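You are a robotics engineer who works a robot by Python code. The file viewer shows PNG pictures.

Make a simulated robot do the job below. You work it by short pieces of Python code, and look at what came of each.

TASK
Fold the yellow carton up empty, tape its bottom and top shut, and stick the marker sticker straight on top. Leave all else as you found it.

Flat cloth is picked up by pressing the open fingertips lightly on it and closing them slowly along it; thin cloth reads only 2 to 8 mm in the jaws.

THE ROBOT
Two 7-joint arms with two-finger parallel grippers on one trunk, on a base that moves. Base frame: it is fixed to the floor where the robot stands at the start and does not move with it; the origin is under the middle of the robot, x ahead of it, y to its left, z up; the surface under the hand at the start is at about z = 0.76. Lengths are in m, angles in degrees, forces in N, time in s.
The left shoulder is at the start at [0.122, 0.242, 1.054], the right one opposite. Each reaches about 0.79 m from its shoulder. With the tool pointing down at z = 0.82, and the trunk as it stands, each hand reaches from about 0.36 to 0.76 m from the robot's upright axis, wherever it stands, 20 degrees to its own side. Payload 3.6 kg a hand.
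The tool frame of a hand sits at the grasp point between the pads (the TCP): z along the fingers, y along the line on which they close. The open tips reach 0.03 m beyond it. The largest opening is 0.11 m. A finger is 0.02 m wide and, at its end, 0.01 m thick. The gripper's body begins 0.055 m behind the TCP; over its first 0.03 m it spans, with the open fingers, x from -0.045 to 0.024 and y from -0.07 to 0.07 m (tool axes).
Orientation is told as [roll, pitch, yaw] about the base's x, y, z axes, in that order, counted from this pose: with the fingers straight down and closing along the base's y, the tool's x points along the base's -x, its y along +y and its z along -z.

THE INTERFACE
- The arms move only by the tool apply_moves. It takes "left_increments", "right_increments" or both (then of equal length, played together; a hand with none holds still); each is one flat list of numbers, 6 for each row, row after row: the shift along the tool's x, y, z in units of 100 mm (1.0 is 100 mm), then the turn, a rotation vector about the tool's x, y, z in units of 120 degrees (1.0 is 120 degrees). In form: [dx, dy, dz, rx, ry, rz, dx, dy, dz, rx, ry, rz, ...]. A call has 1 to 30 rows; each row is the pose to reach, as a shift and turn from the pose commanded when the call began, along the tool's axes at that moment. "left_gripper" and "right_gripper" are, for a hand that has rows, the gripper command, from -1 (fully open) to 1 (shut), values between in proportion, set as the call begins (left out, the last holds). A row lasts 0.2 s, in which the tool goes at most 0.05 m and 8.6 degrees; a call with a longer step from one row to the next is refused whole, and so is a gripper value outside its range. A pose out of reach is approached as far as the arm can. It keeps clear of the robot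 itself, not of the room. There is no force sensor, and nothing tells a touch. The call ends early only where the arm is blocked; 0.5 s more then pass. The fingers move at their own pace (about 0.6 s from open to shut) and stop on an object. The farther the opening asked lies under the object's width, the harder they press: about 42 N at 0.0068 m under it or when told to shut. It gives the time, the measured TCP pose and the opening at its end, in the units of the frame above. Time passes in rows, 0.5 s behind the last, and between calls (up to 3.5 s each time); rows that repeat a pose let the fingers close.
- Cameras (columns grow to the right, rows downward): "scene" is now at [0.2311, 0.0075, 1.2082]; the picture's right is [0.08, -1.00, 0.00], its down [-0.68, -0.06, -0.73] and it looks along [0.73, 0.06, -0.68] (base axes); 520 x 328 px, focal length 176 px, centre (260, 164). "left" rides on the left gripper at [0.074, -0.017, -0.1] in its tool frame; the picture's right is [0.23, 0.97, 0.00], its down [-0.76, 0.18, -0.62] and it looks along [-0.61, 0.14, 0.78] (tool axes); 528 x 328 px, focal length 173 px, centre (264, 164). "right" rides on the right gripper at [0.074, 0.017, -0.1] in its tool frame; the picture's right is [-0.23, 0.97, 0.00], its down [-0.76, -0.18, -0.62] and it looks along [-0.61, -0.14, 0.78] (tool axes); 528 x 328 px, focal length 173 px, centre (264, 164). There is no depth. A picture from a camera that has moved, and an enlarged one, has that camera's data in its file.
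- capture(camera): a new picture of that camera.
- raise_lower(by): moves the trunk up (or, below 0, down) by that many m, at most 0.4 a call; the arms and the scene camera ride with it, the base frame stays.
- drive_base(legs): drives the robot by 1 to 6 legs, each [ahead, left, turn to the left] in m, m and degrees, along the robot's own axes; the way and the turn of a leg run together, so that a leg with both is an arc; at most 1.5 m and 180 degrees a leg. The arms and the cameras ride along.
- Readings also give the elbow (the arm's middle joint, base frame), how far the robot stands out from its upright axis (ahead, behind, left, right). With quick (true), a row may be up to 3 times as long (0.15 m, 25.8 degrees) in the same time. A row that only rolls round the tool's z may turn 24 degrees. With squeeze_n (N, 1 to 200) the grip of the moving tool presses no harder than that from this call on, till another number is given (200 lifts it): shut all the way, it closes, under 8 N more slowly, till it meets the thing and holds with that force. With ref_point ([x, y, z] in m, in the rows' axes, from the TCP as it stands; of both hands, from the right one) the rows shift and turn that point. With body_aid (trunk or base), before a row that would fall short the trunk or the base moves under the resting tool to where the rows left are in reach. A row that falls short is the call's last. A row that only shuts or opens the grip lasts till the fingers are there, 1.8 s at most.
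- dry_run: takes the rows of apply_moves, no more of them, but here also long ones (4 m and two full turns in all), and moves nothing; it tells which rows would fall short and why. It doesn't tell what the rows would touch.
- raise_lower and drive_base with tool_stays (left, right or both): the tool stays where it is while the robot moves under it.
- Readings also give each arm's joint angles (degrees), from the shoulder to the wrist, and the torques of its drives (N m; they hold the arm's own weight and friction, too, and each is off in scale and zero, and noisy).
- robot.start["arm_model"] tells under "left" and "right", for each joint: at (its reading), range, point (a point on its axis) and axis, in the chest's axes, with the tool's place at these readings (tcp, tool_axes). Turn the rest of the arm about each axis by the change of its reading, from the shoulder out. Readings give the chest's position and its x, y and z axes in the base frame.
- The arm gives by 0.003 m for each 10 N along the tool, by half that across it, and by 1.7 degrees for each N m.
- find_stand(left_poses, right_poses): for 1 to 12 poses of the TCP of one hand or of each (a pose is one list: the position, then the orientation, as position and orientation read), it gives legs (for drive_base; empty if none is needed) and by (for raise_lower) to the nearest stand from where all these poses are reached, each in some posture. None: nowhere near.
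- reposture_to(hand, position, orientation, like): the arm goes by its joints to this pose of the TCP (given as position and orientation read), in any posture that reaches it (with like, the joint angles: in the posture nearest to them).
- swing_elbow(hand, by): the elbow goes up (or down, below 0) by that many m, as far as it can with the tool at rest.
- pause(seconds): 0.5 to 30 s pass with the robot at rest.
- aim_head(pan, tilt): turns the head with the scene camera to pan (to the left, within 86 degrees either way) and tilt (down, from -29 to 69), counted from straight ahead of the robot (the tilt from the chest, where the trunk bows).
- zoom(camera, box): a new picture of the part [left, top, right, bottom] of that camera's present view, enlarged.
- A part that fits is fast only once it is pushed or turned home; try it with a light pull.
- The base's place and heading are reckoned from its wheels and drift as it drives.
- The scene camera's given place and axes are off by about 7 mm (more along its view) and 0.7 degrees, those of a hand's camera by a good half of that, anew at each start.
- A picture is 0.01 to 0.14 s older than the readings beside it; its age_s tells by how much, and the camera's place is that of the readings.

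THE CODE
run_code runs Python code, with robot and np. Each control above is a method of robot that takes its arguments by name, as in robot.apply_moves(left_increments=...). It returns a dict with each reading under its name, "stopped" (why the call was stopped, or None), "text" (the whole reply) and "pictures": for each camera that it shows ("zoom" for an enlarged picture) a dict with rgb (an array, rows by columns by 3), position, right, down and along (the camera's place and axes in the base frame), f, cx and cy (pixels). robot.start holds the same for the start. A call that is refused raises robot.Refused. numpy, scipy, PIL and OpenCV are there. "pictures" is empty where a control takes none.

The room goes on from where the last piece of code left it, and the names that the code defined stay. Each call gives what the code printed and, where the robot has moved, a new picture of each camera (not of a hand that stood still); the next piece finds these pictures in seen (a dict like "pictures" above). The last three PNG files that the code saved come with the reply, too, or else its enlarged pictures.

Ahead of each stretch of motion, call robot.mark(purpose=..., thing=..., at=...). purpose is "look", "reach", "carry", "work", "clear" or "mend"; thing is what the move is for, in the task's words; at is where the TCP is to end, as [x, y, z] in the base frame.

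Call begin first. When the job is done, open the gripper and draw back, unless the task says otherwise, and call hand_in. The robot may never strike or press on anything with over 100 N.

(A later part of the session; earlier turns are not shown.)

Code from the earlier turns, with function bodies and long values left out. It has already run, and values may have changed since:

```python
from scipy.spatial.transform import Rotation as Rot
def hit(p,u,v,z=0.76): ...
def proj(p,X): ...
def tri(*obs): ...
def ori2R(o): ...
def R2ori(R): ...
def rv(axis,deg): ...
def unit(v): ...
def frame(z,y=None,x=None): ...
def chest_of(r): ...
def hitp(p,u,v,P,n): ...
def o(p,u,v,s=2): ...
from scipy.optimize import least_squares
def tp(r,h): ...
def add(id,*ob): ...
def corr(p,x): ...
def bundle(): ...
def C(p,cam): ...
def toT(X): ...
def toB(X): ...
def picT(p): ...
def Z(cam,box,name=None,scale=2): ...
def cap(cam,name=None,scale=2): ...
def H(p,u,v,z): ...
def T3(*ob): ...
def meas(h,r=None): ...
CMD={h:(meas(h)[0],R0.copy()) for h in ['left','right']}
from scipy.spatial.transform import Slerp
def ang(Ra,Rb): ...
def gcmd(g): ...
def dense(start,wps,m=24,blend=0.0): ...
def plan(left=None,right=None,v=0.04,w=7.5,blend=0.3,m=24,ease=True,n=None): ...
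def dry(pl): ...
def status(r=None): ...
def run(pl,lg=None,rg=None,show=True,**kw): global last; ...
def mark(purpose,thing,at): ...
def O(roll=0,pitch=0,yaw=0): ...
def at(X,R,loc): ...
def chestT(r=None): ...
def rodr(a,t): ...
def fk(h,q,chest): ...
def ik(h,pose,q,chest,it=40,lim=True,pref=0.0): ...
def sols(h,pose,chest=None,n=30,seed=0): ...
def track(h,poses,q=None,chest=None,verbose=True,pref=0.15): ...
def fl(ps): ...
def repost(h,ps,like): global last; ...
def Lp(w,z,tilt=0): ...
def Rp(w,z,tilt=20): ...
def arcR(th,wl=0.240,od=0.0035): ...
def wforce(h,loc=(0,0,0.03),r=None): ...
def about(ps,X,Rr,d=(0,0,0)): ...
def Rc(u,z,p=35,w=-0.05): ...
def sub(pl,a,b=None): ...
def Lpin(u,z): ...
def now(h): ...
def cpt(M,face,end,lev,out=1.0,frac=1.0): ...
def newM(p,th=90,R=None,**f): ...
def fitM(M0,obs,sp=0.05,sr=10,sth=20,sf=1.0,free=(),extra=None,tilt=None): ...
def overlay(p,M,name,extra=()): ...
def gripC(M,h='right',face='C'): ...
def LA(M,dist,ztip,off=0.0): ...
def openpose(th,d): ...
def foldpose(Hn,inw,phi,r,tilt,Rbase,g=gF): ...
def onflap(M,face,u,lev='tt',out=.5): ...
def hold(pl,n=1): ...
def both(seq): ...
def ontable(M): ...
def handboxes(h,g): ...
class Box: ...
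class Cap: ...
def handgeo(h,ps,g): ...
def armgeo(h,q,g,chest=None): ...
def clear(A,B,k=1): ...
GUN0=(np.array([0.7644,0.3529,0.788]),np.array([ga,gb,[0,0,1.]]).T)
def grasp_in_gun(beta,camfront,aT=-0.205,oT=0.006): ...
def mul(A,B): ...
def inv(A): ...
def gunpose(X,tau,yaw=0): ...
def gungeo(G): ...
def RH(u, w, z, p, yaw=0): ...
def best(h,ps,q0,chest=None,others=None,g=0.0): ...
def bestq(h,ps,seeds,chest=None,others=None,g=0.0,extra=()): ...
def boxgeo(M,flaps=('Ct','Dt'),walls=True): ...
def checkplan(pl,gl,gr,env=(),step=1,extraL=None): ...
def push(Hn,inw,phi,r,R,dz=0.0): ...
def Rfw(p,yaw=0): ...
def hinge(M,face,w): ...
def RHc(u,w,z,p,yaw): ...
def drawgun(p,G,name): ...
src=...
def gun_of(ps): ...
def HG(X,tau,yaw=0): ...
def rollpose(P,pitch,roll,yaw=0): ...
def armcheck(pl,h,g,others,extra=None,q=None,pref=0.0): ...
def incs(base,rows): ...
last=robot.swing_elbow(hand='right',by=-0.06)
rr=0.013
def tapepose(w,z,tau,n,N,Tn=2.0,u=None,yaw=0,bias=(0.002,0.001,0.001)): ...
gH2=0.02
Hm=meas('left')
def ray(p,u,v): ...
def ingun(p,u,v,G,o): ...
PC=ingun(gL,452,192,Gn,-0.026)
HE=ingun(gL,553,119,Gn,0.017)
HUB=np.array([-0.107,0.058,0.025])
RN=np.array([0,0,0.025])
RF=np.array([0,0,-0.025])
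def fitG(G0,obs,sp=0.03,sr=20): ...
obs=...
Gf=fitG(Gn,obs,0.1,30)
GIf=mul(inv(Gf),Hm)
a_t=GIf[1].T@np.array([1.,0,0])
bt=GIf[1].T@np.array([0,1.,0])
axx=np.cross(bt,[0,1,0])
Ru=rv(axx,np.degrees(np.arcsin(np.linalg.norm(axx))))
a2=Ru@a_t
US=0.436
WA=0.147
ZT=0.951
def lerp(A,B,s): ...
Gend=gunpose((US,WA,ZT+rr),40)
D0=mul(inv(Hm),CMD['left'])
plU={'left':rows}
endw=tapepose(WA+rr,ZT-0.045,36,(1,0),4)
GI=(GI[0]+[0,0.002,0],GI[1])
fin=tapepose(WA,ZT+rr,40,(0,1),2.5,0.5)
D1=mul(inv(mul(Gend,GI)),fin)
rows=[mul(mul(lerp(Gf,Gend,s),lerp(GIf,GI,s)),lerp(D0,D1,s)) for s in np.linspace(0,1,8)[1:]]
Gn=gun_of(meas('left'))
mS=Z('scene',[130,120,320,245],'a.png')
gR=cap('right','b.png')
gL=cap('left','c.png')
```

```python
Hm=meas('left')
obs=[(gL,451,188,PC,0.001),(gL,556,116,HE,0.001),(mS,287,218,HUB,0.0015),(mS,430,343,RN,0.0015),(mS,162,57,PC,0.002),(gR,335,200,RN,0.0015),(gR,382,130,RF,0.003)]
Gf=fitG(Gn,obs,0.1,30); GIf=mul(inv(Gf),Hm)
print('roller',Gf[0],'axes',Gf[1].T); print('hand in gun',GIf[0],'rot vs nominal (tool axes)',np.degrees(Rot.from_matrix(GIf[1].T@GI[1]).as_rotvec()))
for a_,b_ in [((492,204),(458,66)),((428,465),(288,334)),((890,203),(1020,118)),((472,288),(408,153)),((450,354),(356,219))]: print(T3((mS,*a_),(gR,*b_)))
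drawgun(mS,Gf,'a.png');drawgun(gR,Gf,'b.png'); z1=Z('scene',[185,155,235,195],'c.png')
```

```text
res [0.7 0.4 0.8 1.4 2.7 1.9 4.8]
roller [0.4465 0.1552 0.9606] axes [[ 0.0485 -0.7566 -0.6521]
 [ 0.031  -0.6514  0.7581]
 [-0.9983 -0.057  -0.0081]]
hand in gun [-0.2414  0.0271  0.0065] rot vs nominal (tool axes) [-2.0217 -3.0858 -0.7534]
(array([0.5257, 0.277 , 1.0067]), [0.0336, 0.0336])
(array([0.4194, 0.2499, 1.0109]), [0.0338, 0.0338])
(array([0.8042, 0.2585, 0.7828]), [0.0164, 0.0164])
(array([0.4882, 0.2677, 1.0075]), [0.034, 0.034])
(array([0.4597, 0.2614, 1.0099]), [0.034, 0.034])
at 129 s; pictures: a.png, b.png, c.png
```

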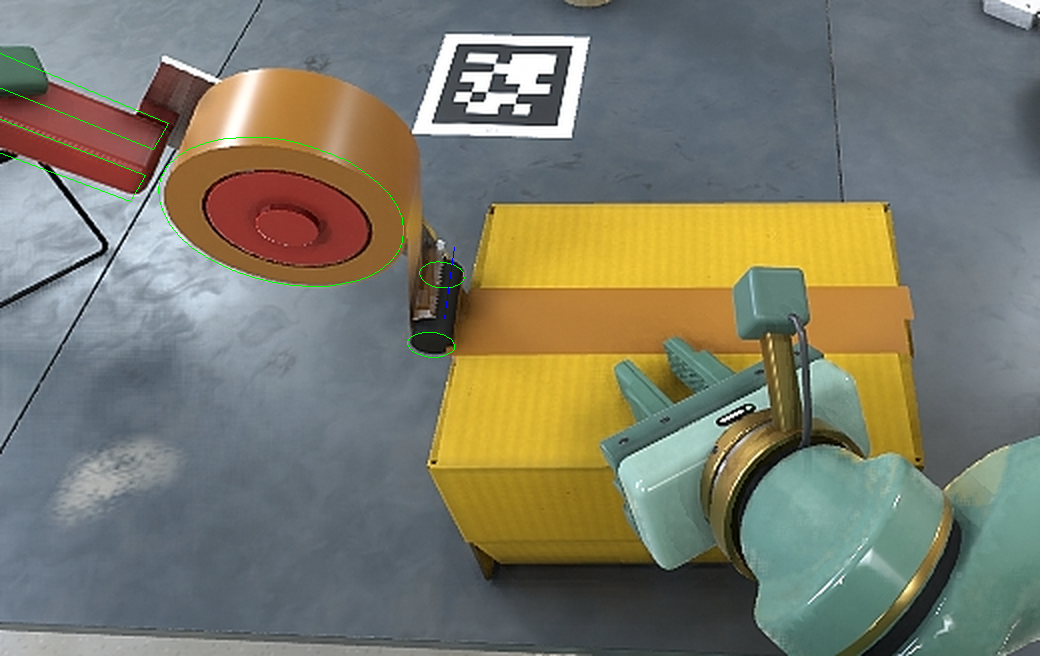

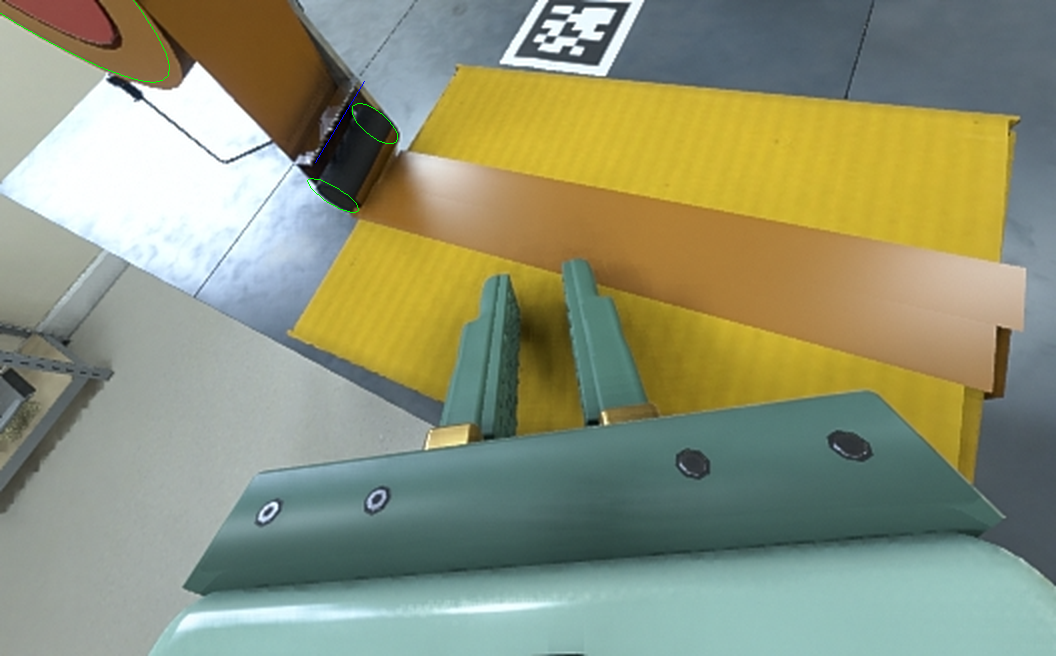

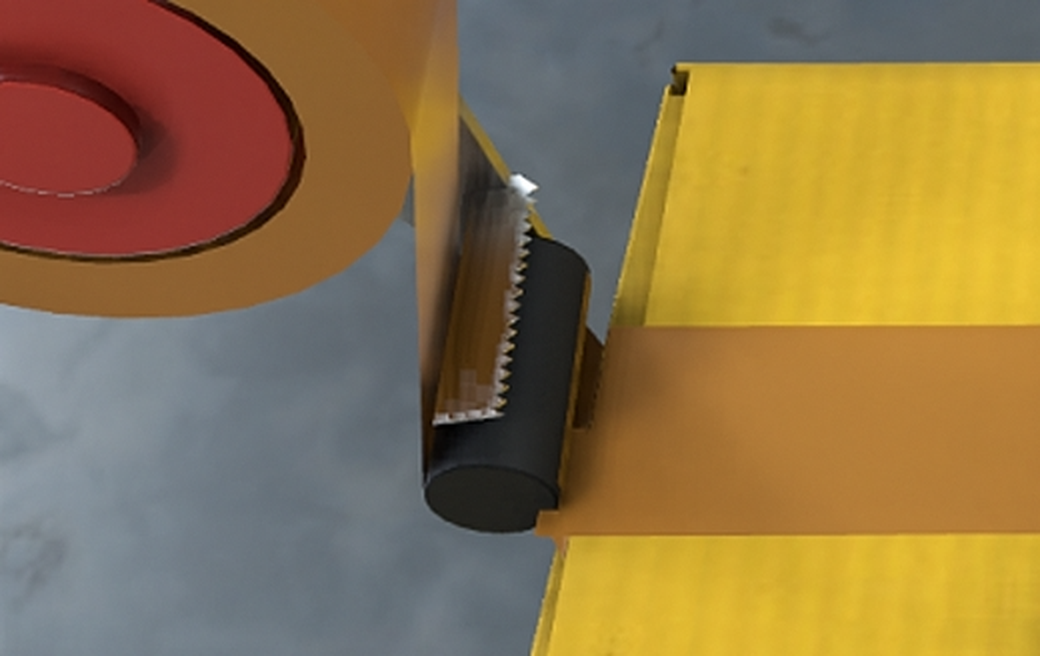

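```python
ray2=ray
def ingun(p,u,v,G,o):
    c,d=ray2(p,u,v); c=G[1].T@(c-G[0]); d=G[1].T@d; return c+d*(o-c[2])/d[2]
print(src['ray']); exec(src['ray'])
for a_,b_ in [((492,204),(458,66)),((428,465),(288,334)),((890,203),(1020,118)),((472,288),(408,153)),((450,354),(356,219))]: print(T3((mS,*a_),(gR,*b_)))
z2=Z('right',[130,30,250,130],'a.png')
```

```text
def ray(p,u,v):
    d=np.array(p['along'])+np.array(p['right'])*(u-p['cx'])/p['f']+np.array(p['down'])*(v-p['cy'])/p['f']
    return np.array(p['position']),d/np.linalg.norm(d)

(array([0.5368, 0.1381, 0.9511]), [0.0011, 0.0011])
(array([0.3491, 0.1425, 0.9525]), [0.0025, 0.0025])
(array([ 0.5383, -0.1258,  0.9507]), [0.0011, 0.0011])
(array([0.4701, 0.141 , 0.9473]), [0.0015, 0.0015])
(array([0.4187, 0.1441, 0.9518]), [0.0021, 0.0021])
at 129 s; pictures: a.png
```

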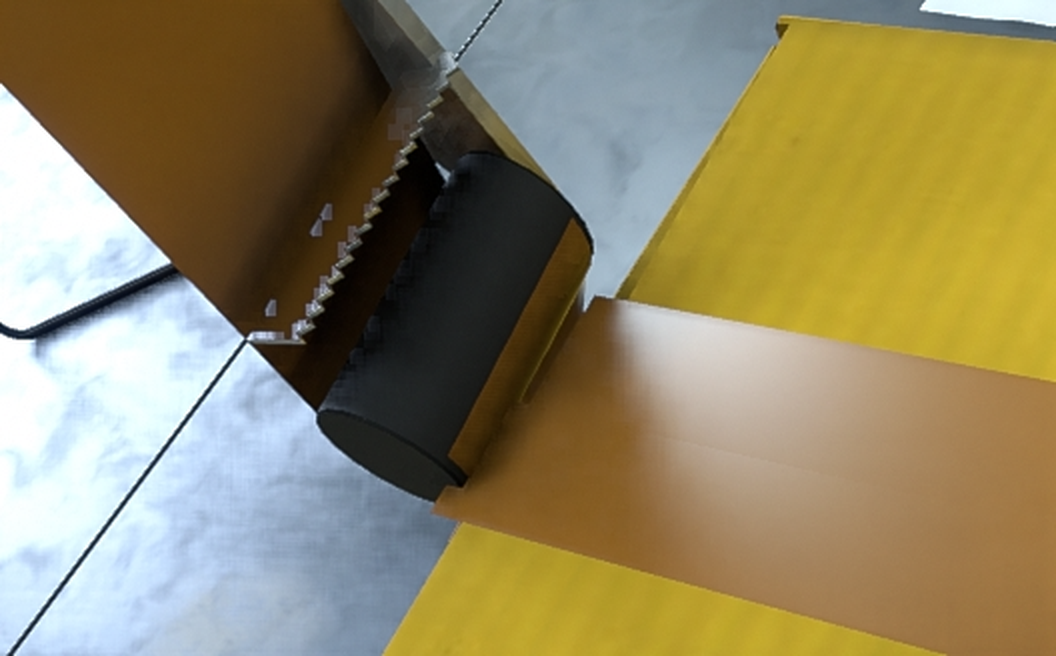

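```python
rn,_=T3((z1,491,498),(z2,392,455)); bt_,_=T3((z1,500,415),(z2,303,340)); print(rn,_,bt_,Gf[1].T@(bt_-rn), Gf[1].T@(rn-Gf[0]))
GI=GIf; US=0.4445; WA=0.143; ZT=0.951
def tp(w,z,tau,n,N,Tn=1.5,yaw=-1.4): return tapepose(w,z,tau,n,N,Tn,yaw=yaw,bias=(0.001,0.002,-0.002))
wpD=[tp(WA+rr+0.002,ZT-0.003,39,(1,0),0,1.5,yaw=0),tp(WA+rr,ZT-0.018,37,(1,0),3),tp(WA+rr,ZT-0.045,36,(1,0),3.5)]
plD=plan(left=wpD,v=0.012,w=2,blend=0.2)
armcheck(plD,'left',0.022,{}); dry(plD)
```

```text
[0.4234 0.1543 0.9579] [0.001, 0.001] [0.4238 0.147  0.9838] [-0.0115  0.0244 -0.0001] [ 0.0014 -0.0022  0.0232]
3 [ 71  94 -80 120 140 -28  16] e 0.000 elb [0.06 0.56 1.26] wr [0.33 0.45 1.19]
7 [ 70  92 -85 117 153 -25  -2] e 0.000 elb [0.07 0.56 1.25] wr [0.33 0.46 1.16]
{}
DRY 8 every row is in reach
at 129 s; pictures: scene
```

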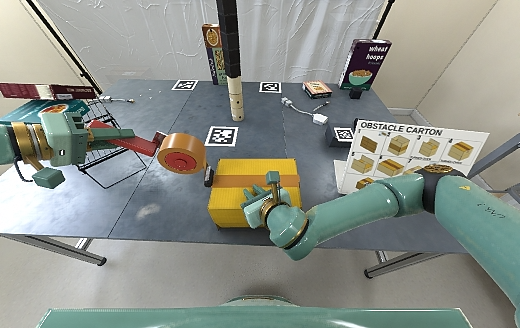

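```python
wpD=[tp(WA+rr+0.002,ZT-0.003,41.5,(1,0),0,1.5,yaw=0),tp(WA+rr,ZT-0.018,43,(1,0),3),tp(WA+rr,ZT-0.046,44,(1,0),3.5)]
plD=plan(left=wpD,v=0.012,w=2,blend=0.2)
armcheck(plD,'left',0.022,{})
mark('work','tape gun (tape down the left end wall)',wpD[-1][0])
run(plD)
G=gun_of(meas('left')); print(G[0],'tau',np.degrees(np.arcsin(-G[1][2,0])),last['left_joint torques'])
z1=Z('scene',[175,145,245,200],'a.png'); gR=cap('right','b.png'); gL=cap('left','c.png'); drawgun(z1,G,'a.png')
```

```text
3 [ 69  92 -74 124 118 -29  37] e 0.000 elb [0.07 0.56 1.26] wr [0.33 0.43 1.21]
5 [ 68  91 -76 124 115 -27  37] e 0.000 elb [0.08 0.56 1.25] wr [0.33 0.42 1.19]
{}
left P [0.4433 0.3106 1.0925] err mm [ 2.6  4.6 -3. ] rot err [ 0.1 -0.3  0.1] w 0.0216 q [67.9, 90.8, -76.3, 123.7, 115.5, -26.2, 35.1] elb [0.08 0.56 1.25]
right P [0.386  0.0149 0.9759] err mm [-1.1  3.   6. ] rot err [ 0.2 -0.7 -0.2] w 0.0196 q [67.6, 24.6, -105.6, 128.0, 22.5, -93.3, -64.4] elb [ 0.31 -0.34  1.12]
t 130.8 stopped None chest [0.0339 0.0024 1.2593]
[0.4471 0.156  0.905 ] tau 44.11026893802608 [8.5, 3.01, 11.99, 1.96, 1.41, 1.74, 0.41]
at 131 s; pictures: scene, left, b.png, c.png, a.png
```

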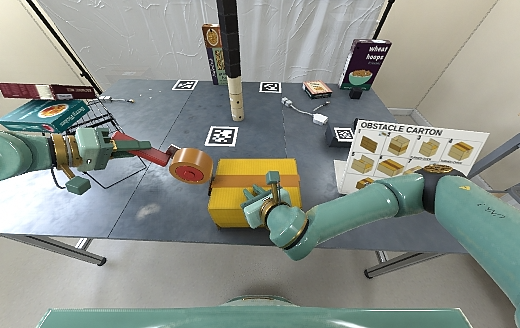

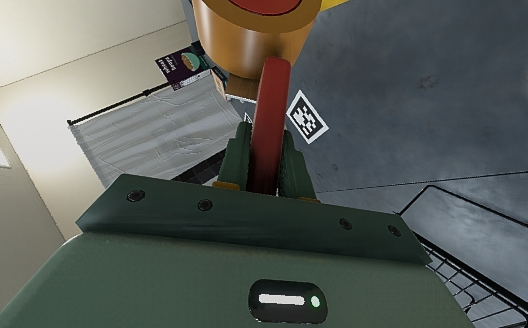

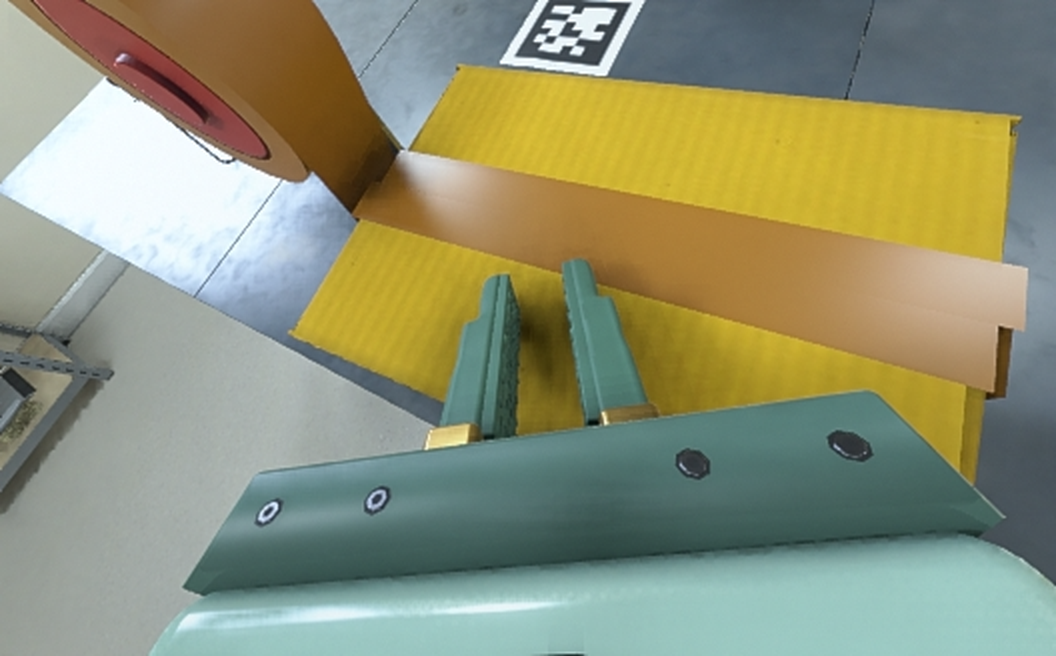

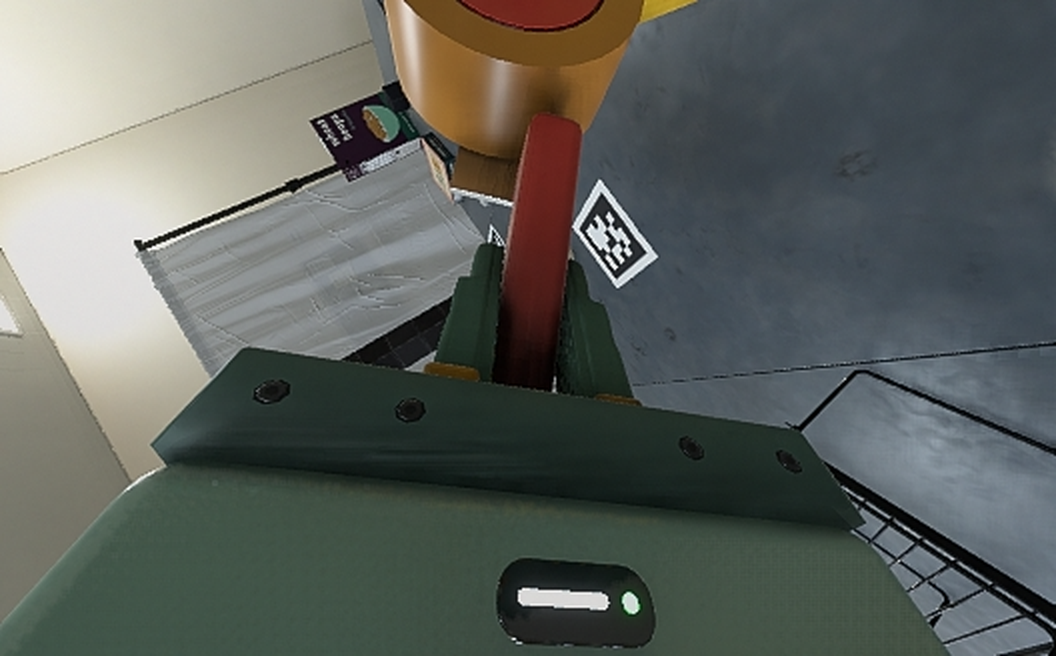

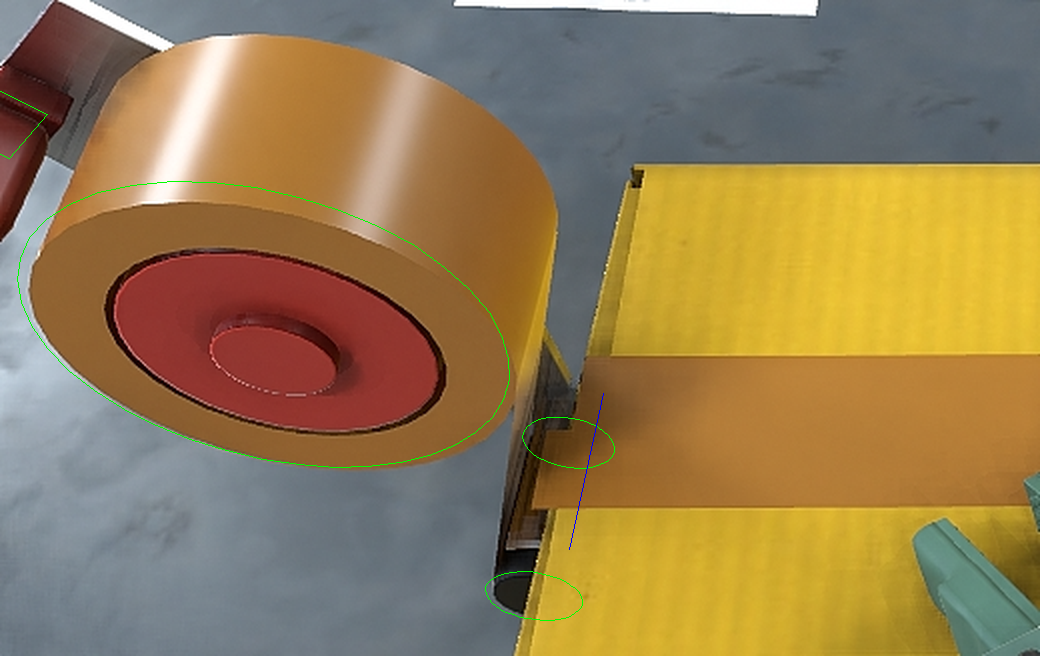

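```python
BL=np.array([-0.0115,0.0244,0])
def bladepose(w,z,tau,N,Tn=0,yaw=-1.4):
    Rg=gunpose((0,0,0),tau)[1]; d=Rg@BL; return tp(w-d[1],z-d[2],tau,(1,0),N,Tn,yaw)
zb=ZT-0.046+0.0236
wpE=[bladepose(WA+0.001,zb,54,3.5),bladepose(WA+0.001,zb-0.002,63,4),bladepose(WA+0.001,zb-0.004,72,4)]
plE=plan(left=wpE,v=0.025,w=5,blend=0.2)
armcheck(plE,'left',0.022,{})
mark('work','tape gun (cut the tape)',wpE[-1][0])
run(plE)
G=gun_of(meas('left')); print(G[0],'tau',np.degrees(np.arcsin(-G[1][2,0])),last['left_joint torques'])
z1=Z('scene',[185,155,235,200],'a.png'); gR=cap('right','b.png')
```

```text
3 [ 77  80 -70 135  86 -57  84] e 0.000 elb [0.14 0.55 1.24] wr [0.32 0.33 1.26]
6 [ 85  66 -71 138  87 -83 102] e 0.000 elb [0.2  0.52 1.24] wr [0.32 0.26 1.29]
{}
left P [0.4401 0.2064 1.1486] err mm [2.1 3.9 0.3] rot err [ 0.8 -0.5  0.4] w 0.0217 q [84.4, 66.1, -70.5, 137.6, 87.0, -83.8, 101.4] elb [0.21 0.52 1.24]
right P [0.3859 0.015  0.976 ] err mm [-1.2  3.1  6.1] rot err [ 0.2 -0.7 -0.2] w 0.0196 q [67.5, 24.6, -105.6, 128.0, 22.4, -93.3, -64.4] elb [ 0.31 -0.34  1.12]
t 132.6 stopped None chest [0.0352 0.0019 1.259 ]
[0.4477 0.1608 0.91  ] tau 72.79302364560895 [11.3, -1.04, 10.45, 0.63, 0.06, 2.16, 0.59]
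at 133 s; pictures: scene, left, a.png, b.png
```

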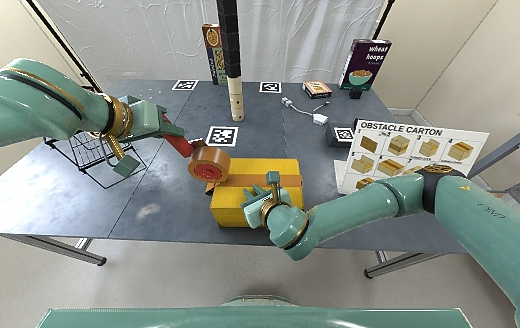

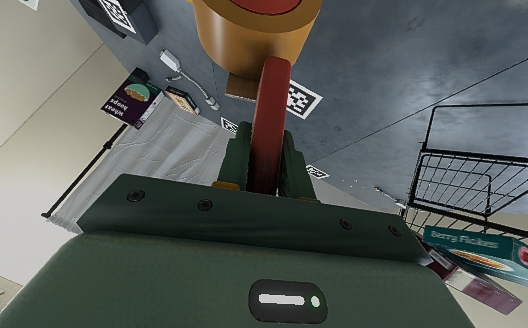

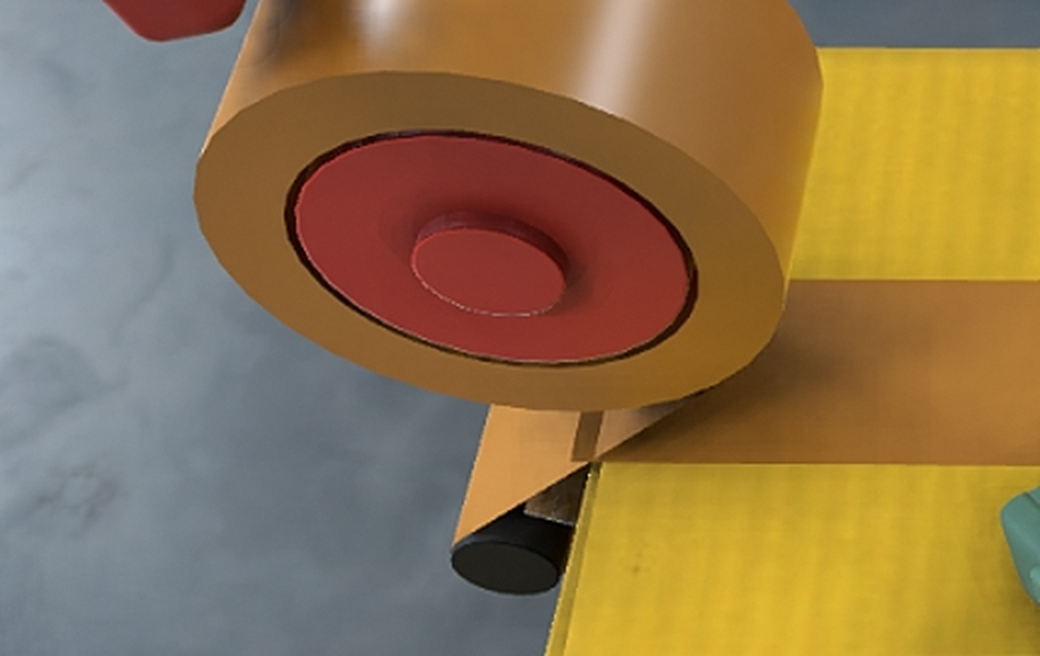

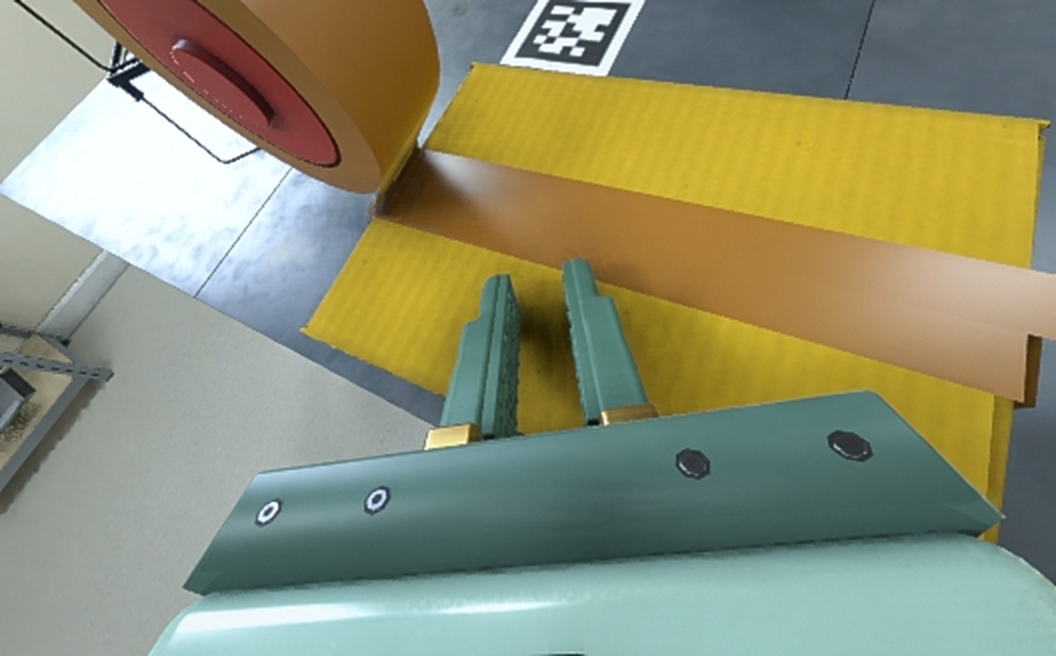

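```python
Pq,Rq=CMD['left']
pl=plan(left=[(Pq+[0,0.024,-0.002],Rq)],v=0.015)
mark('clear','tape gun',pl['left'][-1][0])
run(pl)
G=gun_of(meas('left')); print(G[0],'tau',np.degrees(np.arcsin(-G[1][2,0])),last['left_joint torques'])
z1=Z('scene',[180,160,230,205],'a.png'); gR=cap('right','b.png')
```

```text
left P [0.4395 0.2269 1.1445] err mm [ 1.5  0.4 -1.8] rot err [-0.7  0.   0. ] w 0.0217 q [82.0, 71.4, -69.2, 137.1, 87.4, -77.5, 94.6] elb [0.18 0.53 1.24]
right P [0.3859 0.0144 0.976 ] err mm [-1.2  2.5  6.1] rot err [ 0.3 -0.7 -0.2] w 0.0196 q [67.6, 24.7, -105.6, 128.0, 22.5, -93.3, -64.4] elb [ 0.31 -0.34  1.12]
t 133.8 stopped None chest [0.0341 0.0007 1.2595]
[0.4447 0.175  0.9071] tau 71.28730276248271 [12.27, 1.41, 11.19, -0.47, -0.67, 0.54, 0.15]
at 134 s; pictures: scene, left, a.png, b.png
```

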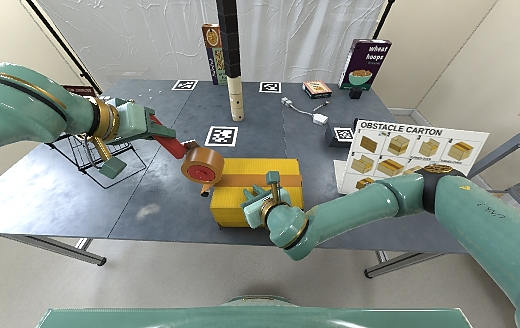

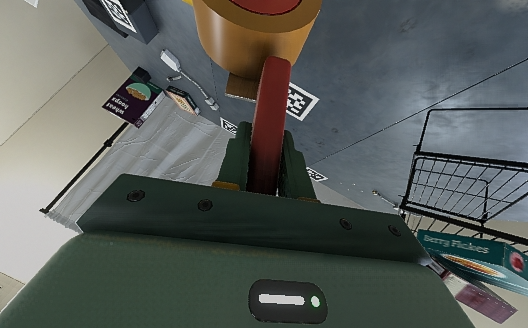

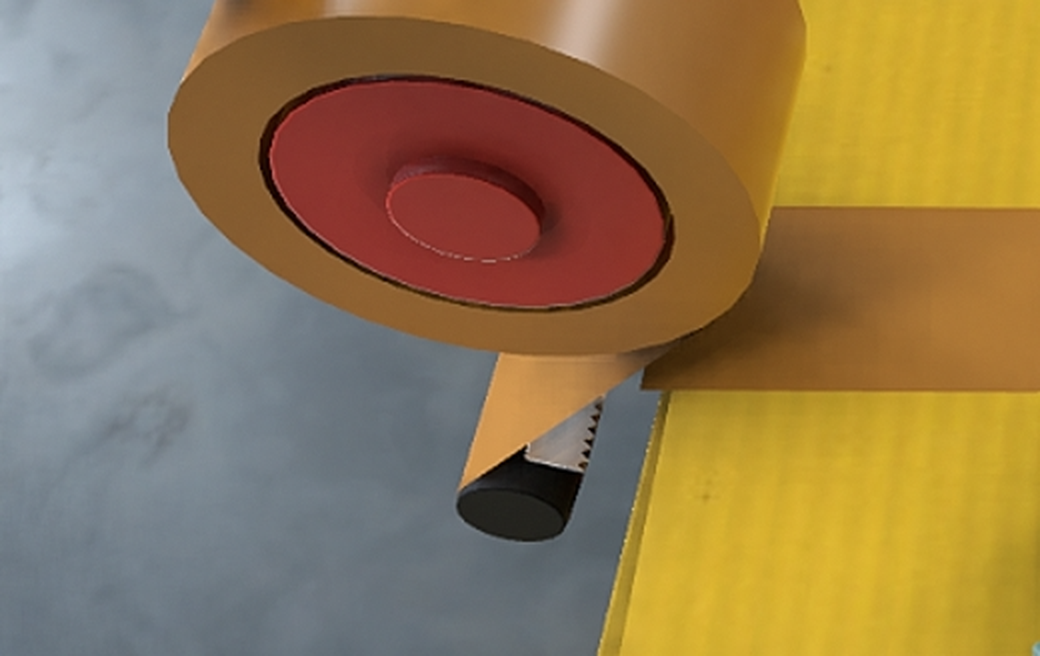

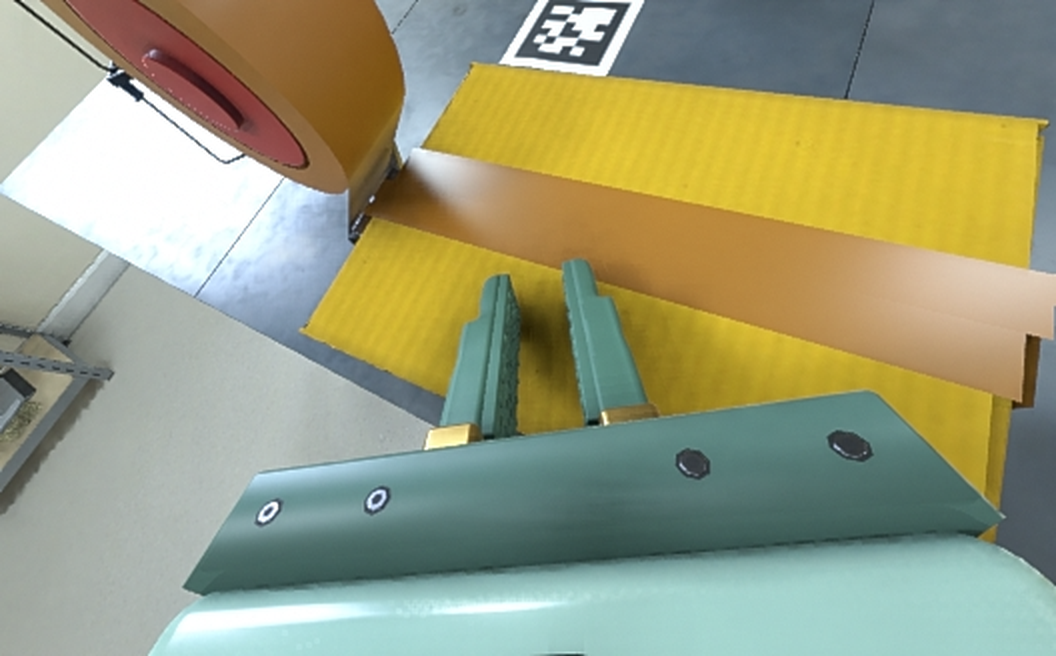

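```python
import linecache
ks=[k for k in linecache.cache if k.startswith('<')]
print(len(ks),ks[:5],ks[-3:])
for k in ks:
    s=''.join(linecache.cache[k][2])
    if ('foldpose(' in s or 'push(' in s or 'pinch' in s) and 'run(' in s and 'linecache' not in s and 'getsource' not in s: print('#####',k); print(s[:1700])
```

```text
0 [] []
at 134 s; pictures: none, as the robot has not moved
```

```python
print(foldpose.__code__.co_filename, push.__code__.co_filename, bladepose.__code__.co_filename)
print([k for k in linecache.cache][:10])
```

```text
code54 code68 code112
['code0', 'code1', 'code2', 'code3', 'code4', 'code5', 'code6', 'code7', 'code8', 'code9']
at 134 s; pictures: none, as the robot has not moved
```

```python
M=newM([0.444,0.001,0.9],88.5,At=90,Bt=90,Ct=90,Dt=90,Cb=-12,Db=12)
env=boxgeo(M,flaps=('Ct','Dt','Ab','Bb','Cb','Db'))
place=mul(GUN0,GI); Gc=gun_of(CMD['left'])
Rmid=gun_of(rollpose((0,0,0),32,-85,-18))[1]
S1=Slerp([0,1,2],Rot.from_matrix([Gc[1],Rmid,GUN0[1]]))
gw=[((0.475,0.235,0.915),0.2),((0.56,0.30,0.91),0.65),((0.66,0.335,0.89),1.1),((0.74,0.35,0.85),1.65),(GUN0[0]+[0,0,0.025],2)]
wp=[mul((np.array(X),S1(s).as_matrix()),GI) for X,s in gw]
print(np.round([w_[0] for w_ in wp],3))
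plG=plan(left=wp,v=0.045,w=8.2)
qq=armcheck(plG,'left',0.022,{'box':env,'table':[Box(np.zeros(3),np.eye(3),[0.31,-1,0.7],[1.2,1,0.76],'table')]},extra=lambda ps:gungeo(gun_of(ps))); dry(plG)
def sq(h,X,roll,tilt=0,yaw=0):
    """fingertips' middle at X on the end wall; roll 0: camera down, 90: toward the robot, 180: up; tilt: tool pointing downward by that much"""
    s=-1 if h=='left' else 1
    R=rv([0,1,0],roll)@frame([0,s,0],x=[0,0,-1]); R=rv([0,0,1],yaw)@rv([1,0,0],-s*tilt)@R
    return at(X,R,[0,0,0.03])
print(sq('left',[0.45,0.135,0.9],90)[1][:,0],sq('left',[0.45,0.135,0.9],180,20)[1][:,2])
for h,w_ in (('left',0.135),('right',-0.13)):
    for X,ro,ti in (([0.45,w_,0.9],0,0),([0.46,w_,0.96],90,5),([0.46,w_,0.815],180,20)):
        print(h,ro,[(np.round(q).astype(int).tolist(),np.round(e,2).tolist()) for q,e in sols(h,sq(h,X,ro,ti)) if q[5]<0][:3])
```

```text
[[0.437 0.219 1.155]
 [0.412 0.198 1.074]
 [0.435 0.262 0.946]
 [0.501 0.307 0.867]
 [0.522 0.341 0.819]]
3 [ 83  68 -71 141  82 -85  77] e 0.000 elb [0.19 0.52 1.24] wr [0.31 0.26 1.28]
7 [ 76  67 -78 144  61 -85  56] e 0.015 elb [0.19 0.52 1.21] wr [0.29 0.25 1.22]
11 [ 67  70 -88 143  34 -74  27] e 0.000 elb [0.17 0.52 1.19] wr [0.27 0.26 1.15]
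15 [ 62  71 -98 129   8 -54   0] e 0.000 elb [0.16 0.53 1.18] wr [0.29 0.3  1.06]
19 [  68   62 -107  112   10  -54  -27] e 0.000 elb [0.2  0.5  1.17] wr [0.34 0.31 1.01]
23 [  68   51 -115   94    9  -59  -45] e 0.000 elb [0.24 0.47 1.15] wr [0.37 0.31 0.94]
24 [  68   50 -116   92    8  -59  -46] e 0.000 elb [0.25 0.46 1.15] wr [0.37 0.31 0.94]
{'box': ((0.002, 'g.roll', 'Dt'), 3), 'table': ((0.024, 'g.roll', 'table'), 21)}
DRY 25 left hand would fall short: row 7, 8, 9, 10, 11 (row 7: joint 4 at its end (1 is at the shoulder); short by 0.007 m and 4.0 degrees; another posture of the arm reaches the last pose; with body_aid the robot looks for a place from which the rows are in reach)
[-1.  0. -0.] [ 0.     -0.9397 -0.342 ]
left 0 [([23, 13, 1, 61, 142, -120, -59], [0.17, 0.31, 0.98]), ([65, 39, -114, 61, -136, -85, -118], [0.27, 0.42, 1.12])]
left 90 [([23, 19, -4, 77, 140, -111, 40], [0.17, 0.34, 0.99]), ([80, 46, -122, 77, -140, -73, -28], [0.28, 0.45, 1.18])]
left 180 [([26, 17, -10, 56, 123, -104, 109], [0.19, 0.33, 0.99]), ([67, -13, 122, 56, 2, -135, 76], [0.32, 0.2, 1.1]), ([69, 32, -128, 56, -141, -69, 56], [0.29, 0.39, 1.12])]
right 0 [([23, 13, 0, 62, 142, -119, -60], [0.17, -0.31, 0.98]), ([65, 39, -114, 62, -136, -84, -118], [0.27, -0.42, 1.12])]
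right 90 [([23, 19, -4, 77, 140, -110, 40], [0.17, -0.34, 0.98]), ([80, 46, -122, 77, -139, -72, -29], [0.28, -0.45, 1.18])]
right 180 [([26, 16, -10, 56, 122, -104, 109], [0.19, -0.32, 0.99]), ([67, -13, 122, 56, 2, -135, 76], [0.32, -0.19, 1.1]), ([70, 32, -128, 56, -141, -69, 56], [0.29, -0.39, 1.12])]
at 134 s; pictures: scene
```

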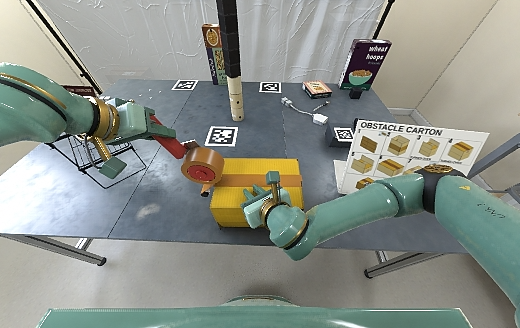

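```python
def pyr(R):
    z=R[:,2]; pitch=np.degrees(np.arcsin(-z[2])); yaw=np.degrees(np.arctan2(z[1],z[0])); Rn=rollpose((0,0,0),pitch,0,yaw)[1]; d=Rn.T@R
    return np.array([pitch,np.degrees(np.arctan2(d[1,0],d[0,0])),yaw])
a0=pyr(CMD['left'][1]); a1=pyr(place[1]); print(a0,a1,place[0])
def rp(P,s): 
    a=a0+(a1-a0)*s; return rollpose(P,a[0],a[1],a[2])
wp=[rp((0.465,0.29,1.14),0.08),rp((0.49,0.32,1.09),0.35),rp((0.505,0.33,0.99),0.65),rp((0.515,0.338,0.88),0.9),(place[0]+[0,0,0.022],place[1])]
plG=plan(left=wp,v=0.045,w=8.2)
TB=[Box(np.zeros(3),np.eye(3),[0.31,-1,0.7],[1.2,1,0.76],'table')]
qq=armcheck(sub(plG,1),'left',0.022,{'box':env,'table':TB},extra=lambda ps:gungeo(gun_of(ps))); dry(plG)
print(np.round([gun_of(p_)[0] for p_ in plG['left'][::3]],3))
```

```text
[ 47.6652 150.9752 -25.6768] [37.8725  2.3643 11.7344] [0.5217 0.3411 0.7945]
3 [ 75  79 -70 129  79 -65 115] e 0.000 elb [0.14 0.54 1.24] wr [0.35 0.35 1.25]
7 [ 69  78 -71 126  65 -61 151] e 0.000 elb [0.14 0.54 1.22] wr [0.36 0.35 1.21]
11 [ 31  67 -39 122  50 -67 172] e 0.000 elb [0.13 0.52 1.14] wr [0.36 0.34 1.14]
15 [  7  20   2 115  37 -78 172] e 0.000 elb [0.09 0.35 0.97] wr [0.36 0.33 1.07]
19 [  8  -4  17 100  20 -59 172] e 0.000 elb [0.1  0.23 0.95] wr [0.37 0.32 0.98]
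21 [ 10 -10  24  91  16 -48 172] e 0.000 elb [0.11 0.2  0.95] wr [0.37 0.31 0.93]
{'box': ((-0.001, 'g.nose', 'Aw'), 4), 'table': ((0.022, 'g.nose', 'table'), 21)}
DRY 23 left hand would fall short: row 22, 23 (row 22: the arm would meet the robot's body; short by 0.012 m and 3.0 degrees; another posture of the arm reaches the last pose; with body_aid the robot looks for a place from which the rows are in reach)
[[0.452 0.188 0.909]
 [0.492 0.19  0.909]
 [0.537 0.167 0.913]
 [0.593 0.158 0.914]
 [0.652 0.17  0.91 ]
 [0.705 0.208 0.899]
 [0.744 0.267 0.874]
 [0.763 0.341 0.821]]
at 134 s; pictures: scene
```

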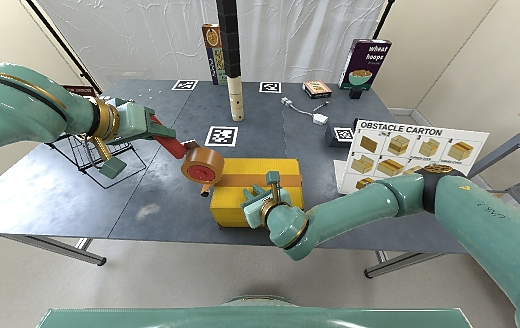

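```python
a0[1]-=360
wp=[rp((0.47,0.245,1.15),0.1),rp((0.495,0.26,1.11),0.35),rp((0.505,0.285,1.02),0.65),rp((0.515,0.325,0.89),0.9),(place[0]+[0,0,0.022],place[1])]
plG=plan(left=wp,v=0.045,w=8.3)
RACK=[Box(np.zeros(3),np.eye(3),[0.53,0.52,0.76],[1.1,1.0,1.13],'rack')]
qq=armcheck(sub(plG,1),'left',0.022,{'box':env,'table':TB,'rack':RACK},extra=lambda ps:gungeo(gun_of(ps))); dry(plG)
print(np.round([gun_of(p_)[0] for p_ in plG['left'][::3]],3))
```

```text
3 [ 81  69 -71 130  81 -78  56] e 0.000 elb [0.19 0.52 1.23] wr [0.36 0.29 1.27]
7 [ 78  68 -75 129  69 -75  26] e 0.000 elb [0.19 0.52 1.22] wr [0.36 0.29 1.23]
11 [ 74  67 -81 126  55 -73   0] e 0.000 elb [0.19 0.52 1.21] wr [0.36 0.29 1.18]
15 [ 69  65 -90 120  37 -68 -25] e 0.000 elb [0.2  0.51 1.19] wr [0.37 0.29 1.11]
19 [  65   59 -100  107   18  -62  -44] e 0.000 elb [0.21 0.49 1.16] wr [0.37 0.3  1.01]
22 [  61   51 -106   91    7  -58  -52] e 0.000 elb [0.23 0.47 1.13] wr [0.37 0.31 0.93]
{'box': ((0.018, 'g.roll', 'Ct'), 1), 'table': ((0.022, 'g.nose', 'table'), 22), 'rack': ((0.049, 'g.roll', 'rack'), 18)}
DRY 24 every row is in reach
[[0.456 0.195 0.907]
 [0.518 0.278 0.903]
 [0.574 0.341 0.909]
 [0.626 0.386 0.922]
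 [0.671 0.409 0.936]
 [0.71  0.407 0.941]
 [0.738 0.393 0.913]
 [0.758 0.367 0.856]]
at 134 s; pictures: scene
```

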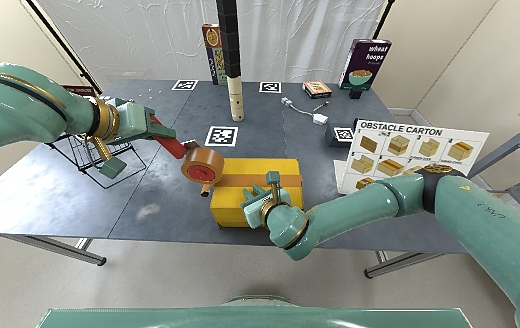

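```python
bb0=np.array([0.509,-0.335,0.76]); e_=unit(np.array([0.439,-0.75,0.76])-bb0); d_=np.array([0.674,-0.364,1.016])-bb0; d_=d_-e_*(d_@e_); Ld=np.linalg.norm(d_); d_/=Ld
BOARD=[Box(bb0,np.array([e_,d_,np.cross(e_,d_)]).T,[-0.005,0,-0.01],[0.43,Ld,0.01],'board'),Box(np.zeros(3),np.eye(3),[0.5,-0.8,0.76],[0.72,-0.33,0.775],'foot')]
def jpath(h,qs,n=6):
    ch=chestT(); out=[]
    for qa,qb in zip(qs[:-1],qs[1:]):
        for s in np.linspace(0,1,n+1)[1:]: out.append(fk(h,np.array(qa)*(1-s)+np.array(qb)*s,ch)[:2])
    return out
ch=chestT(); qR=np.array(last['right_joint angles'])
preR=sq('right',[0.452,-0.175,0.905],0)
qa,e,a,_=ik('right',preR,[65,39,-114,62,-136,-84,-118],ch); print(np.round(qa),e)
J=jpath('right',[qR,qa],8); print(np.round([j[0] for j in J],3)); print(np.round([pyr(j[1]) for j in J]))
```

```text
[  65.   42. -114.   58. -135.  -93. -113.] 6.329017680195171e-05
[[ 0.456 -0.016  0.997]
 [ 0.502 -0.049  1.024]
 [ 0.523 -0.077  1.047]
 [ 0.524 -0.096  1.059]
 [ 0.512 -0.11   1.05 ]
 [ 0.494 -0.126  1.019]
 [ 0.473 -0.155  0.968]
 [ 0.452 -0.205  0.905]]
[[  14.  -17.   20.]
 [  -4.  -34.   15.]
 [ -21.  -54.   18.]
 [ -34.  -79.   28.]
 [ -39. -111.   47.]
 [ -33. -142.   67.]
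 [ -19. -165.   81.]
 [   0.  180.   90.]]
at 134 s; pictures: none, as the robot has not moved
```

```python
b0=pyr(CMD['right'][1]); b1=np.array([0,-180,90.])
def rpR(P,s,s2=None):
    a=b0+(b1-b0)*s; a[1]=b0[1]+(b1[1]-b0[1])*(s if s2 is None else s2); return rollpose(P,a[0],a[1],a[2])
wR=[rpR(CMD['right'][0]+[0.003,-0.01,0.03],0.03,0.02),rpR((0.42,-0.08,1.03),0.35,0.25),rpR((0.44,-0.19,1.0),0.65,0.55),rpR((0.45,-0.21,0.94),0.88,0.83),preR]
plG=plan(left=wp,right=wR,v=0.045,w=8.3)
armcheck(sub(plG,1),'right',0.075,{'box':env,'table':TB,'board':BOARD}); armcheck(sub(plG,1),'left',0.022,{'box':env,'table':TB,'rack':RACK},extra=lambda ps:gungeo(gun_of(ps))); dry(plG)
```

```text
3 [  83   36 -116  134   10  -74  -83] e 0.000 elb [ 0.31 -0.4   1.19] wr [ 0.27 -0.13  1.09]
7 [  96   48 -130  131  -21  -44 -101] e 0.000 elb [ 0.28 -0.46  1.24] wr [ 0.3  -0.21  1.09]
11 [  92   60 -128  121  -82  -25  -89] e 0.000 elb [ 0.23 -0.5   1.23] wr [ 0.33 -0.29  1.06]
15 [  96   59 -138  106 -121  -44  -70] e 0.000 elb [ 0.23 -0.5   1.24] wr [ 0.37 -0.36  1.03]
19 [  85   54 -133   89 -127  -64  -85] e 0.000 elb [ 0.25 -0.48  1.2 ] wr [ 0.4  -0.39  0.98]
23 [  74   47 -126   70 -129  -83 -103] e 0.000 elb [ 0.26 -0.45  1.16] wr [ 0.44 -0.4   0.93]
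26 [  68   41 -121   57 -129  -94 -115] e 0.000 elb [ 0.27 -0.43  1.13] wr [ 0.45 -0.39  0.9 ]
{'box': ((0.007, 'r.f-1', 'Dt'), 11), 'table': ((0.035, 'r.cam', 'table'), 26), 'board': ((0.047, 'r.cam', 'foot'), 26)}
3 [ 81  69 -71 130  82 -78  57] e 0.000 elb [0.19 0.52 1.23] wr [0.35 0.29 1.27]
7 [ 78  68 -74 129  72 -76  31] e 0.000 elb [0.19 0.52 1.22] wr [0.36 0.29 1.24]
11 [ 75  68 -79 127  59 -74   7] e 0.000 elb [0.19 0.52 1.21] wr [0.36 0.29 1.2 ]
15 [ 71  66 -86 124  44 -70 -16] e 0.000 elb [0.19 0.52 1.2 ] wr [0.36 0.29 1.14]
19 [ 67  63 -95 114  28 -65 -35] e 0.000 elb [0.2  0.51 1.18] wr [0.37 0.3  1.06]
23 [  64   56 -103  101   14  -61  -48] e 0.000 elb [0.22 0.49 1.15] wr [0.37 0.31 0.98]
26 [  61   51 -107   91    7  -58  -52] e 0.000 elb [0.23 0.47 1.13] wr [0.37 0.31 0.93]
{'box': ((0.018, 'g.roll', 'Ct'), 1), 'table': ((0.022, 'g.nose', 'table'), 26), 'rack': ((0.049, 'g.roll', 'rack'), 20)}
DRY 28 every row is in reach
at 134 s; pictures: scene
```

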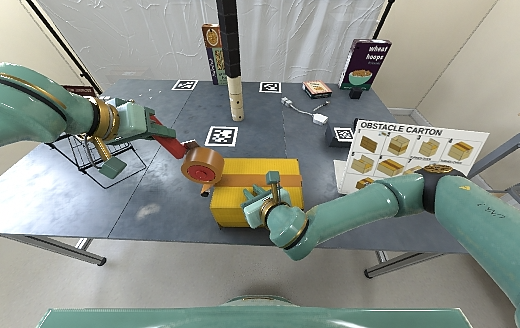

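```python
wR=[rpR(CMD['right'][0]+[0.003,-0.01,0.035],0.03,0.02),rpR((0.42,-0.085,1.045),0.35,0.25),rpR((0.44,-0.195,1.02),0.65,0.55),rpR((0.45,-0.21,0.945),0.88,0.83),preR]
plG=plan(left=wp,right=wR,v=0.045,w=8.3); checkplan(sub(plG,1),0.022,0.075,env)
mark('carry','tape gun (back to its place)',place[0])
run(plG,rg=gcmd(0.075))
G=gun_of(meas('left')); print(G[0],G[1].T)
gS=Z('scene',[130,110,260,210],'a.png'); drawgun(gS,G,'a.png'); gR=cap('right','b.png'); mS=Z('scene',[190,130,350,250],'c.png')
```

```text
{'hands': ((0.196, 'l.body', 'r.cam'), 0), 'left': ((0.107, 'l.body', 'Aw'), 21), 'right': ((0.014, 'r.f-1', 'Dt'), 0)}
left P [0.5248 0.3415 0.8133] err mm [ 3.   0.4 -3.2] rot err [-0.7  0.4 -0.1] w 0.0216 q [61.7, 50.6, -107.0, 90.7, 7.4, -57.8, -51.9] elb [0.23 0.47 1.13]
right P [ 0.4504 -0.2035  0.9057] err mm [-1.6  1.5  0.7] rot err [-0.2  0.5 -0. ] w 0.0749 q [65.3, 43.4, -113.6, 60.2, -135.8, -90.8, -113.4] elb [ 0.26 -0.43  1.12]
t 140.8 stopped None chest [0.0355 0.0014 1.2582]
[0.7674 0.353  0.8051] [[ 0.9873  0.1589 -0.0083]
 [-0.159   0.9872 -0.011 ]
 [ 0.0064  0.0122  0.9999]]
at 141 s; pictures: scene, right, left, a.png, b.png, c.png
```

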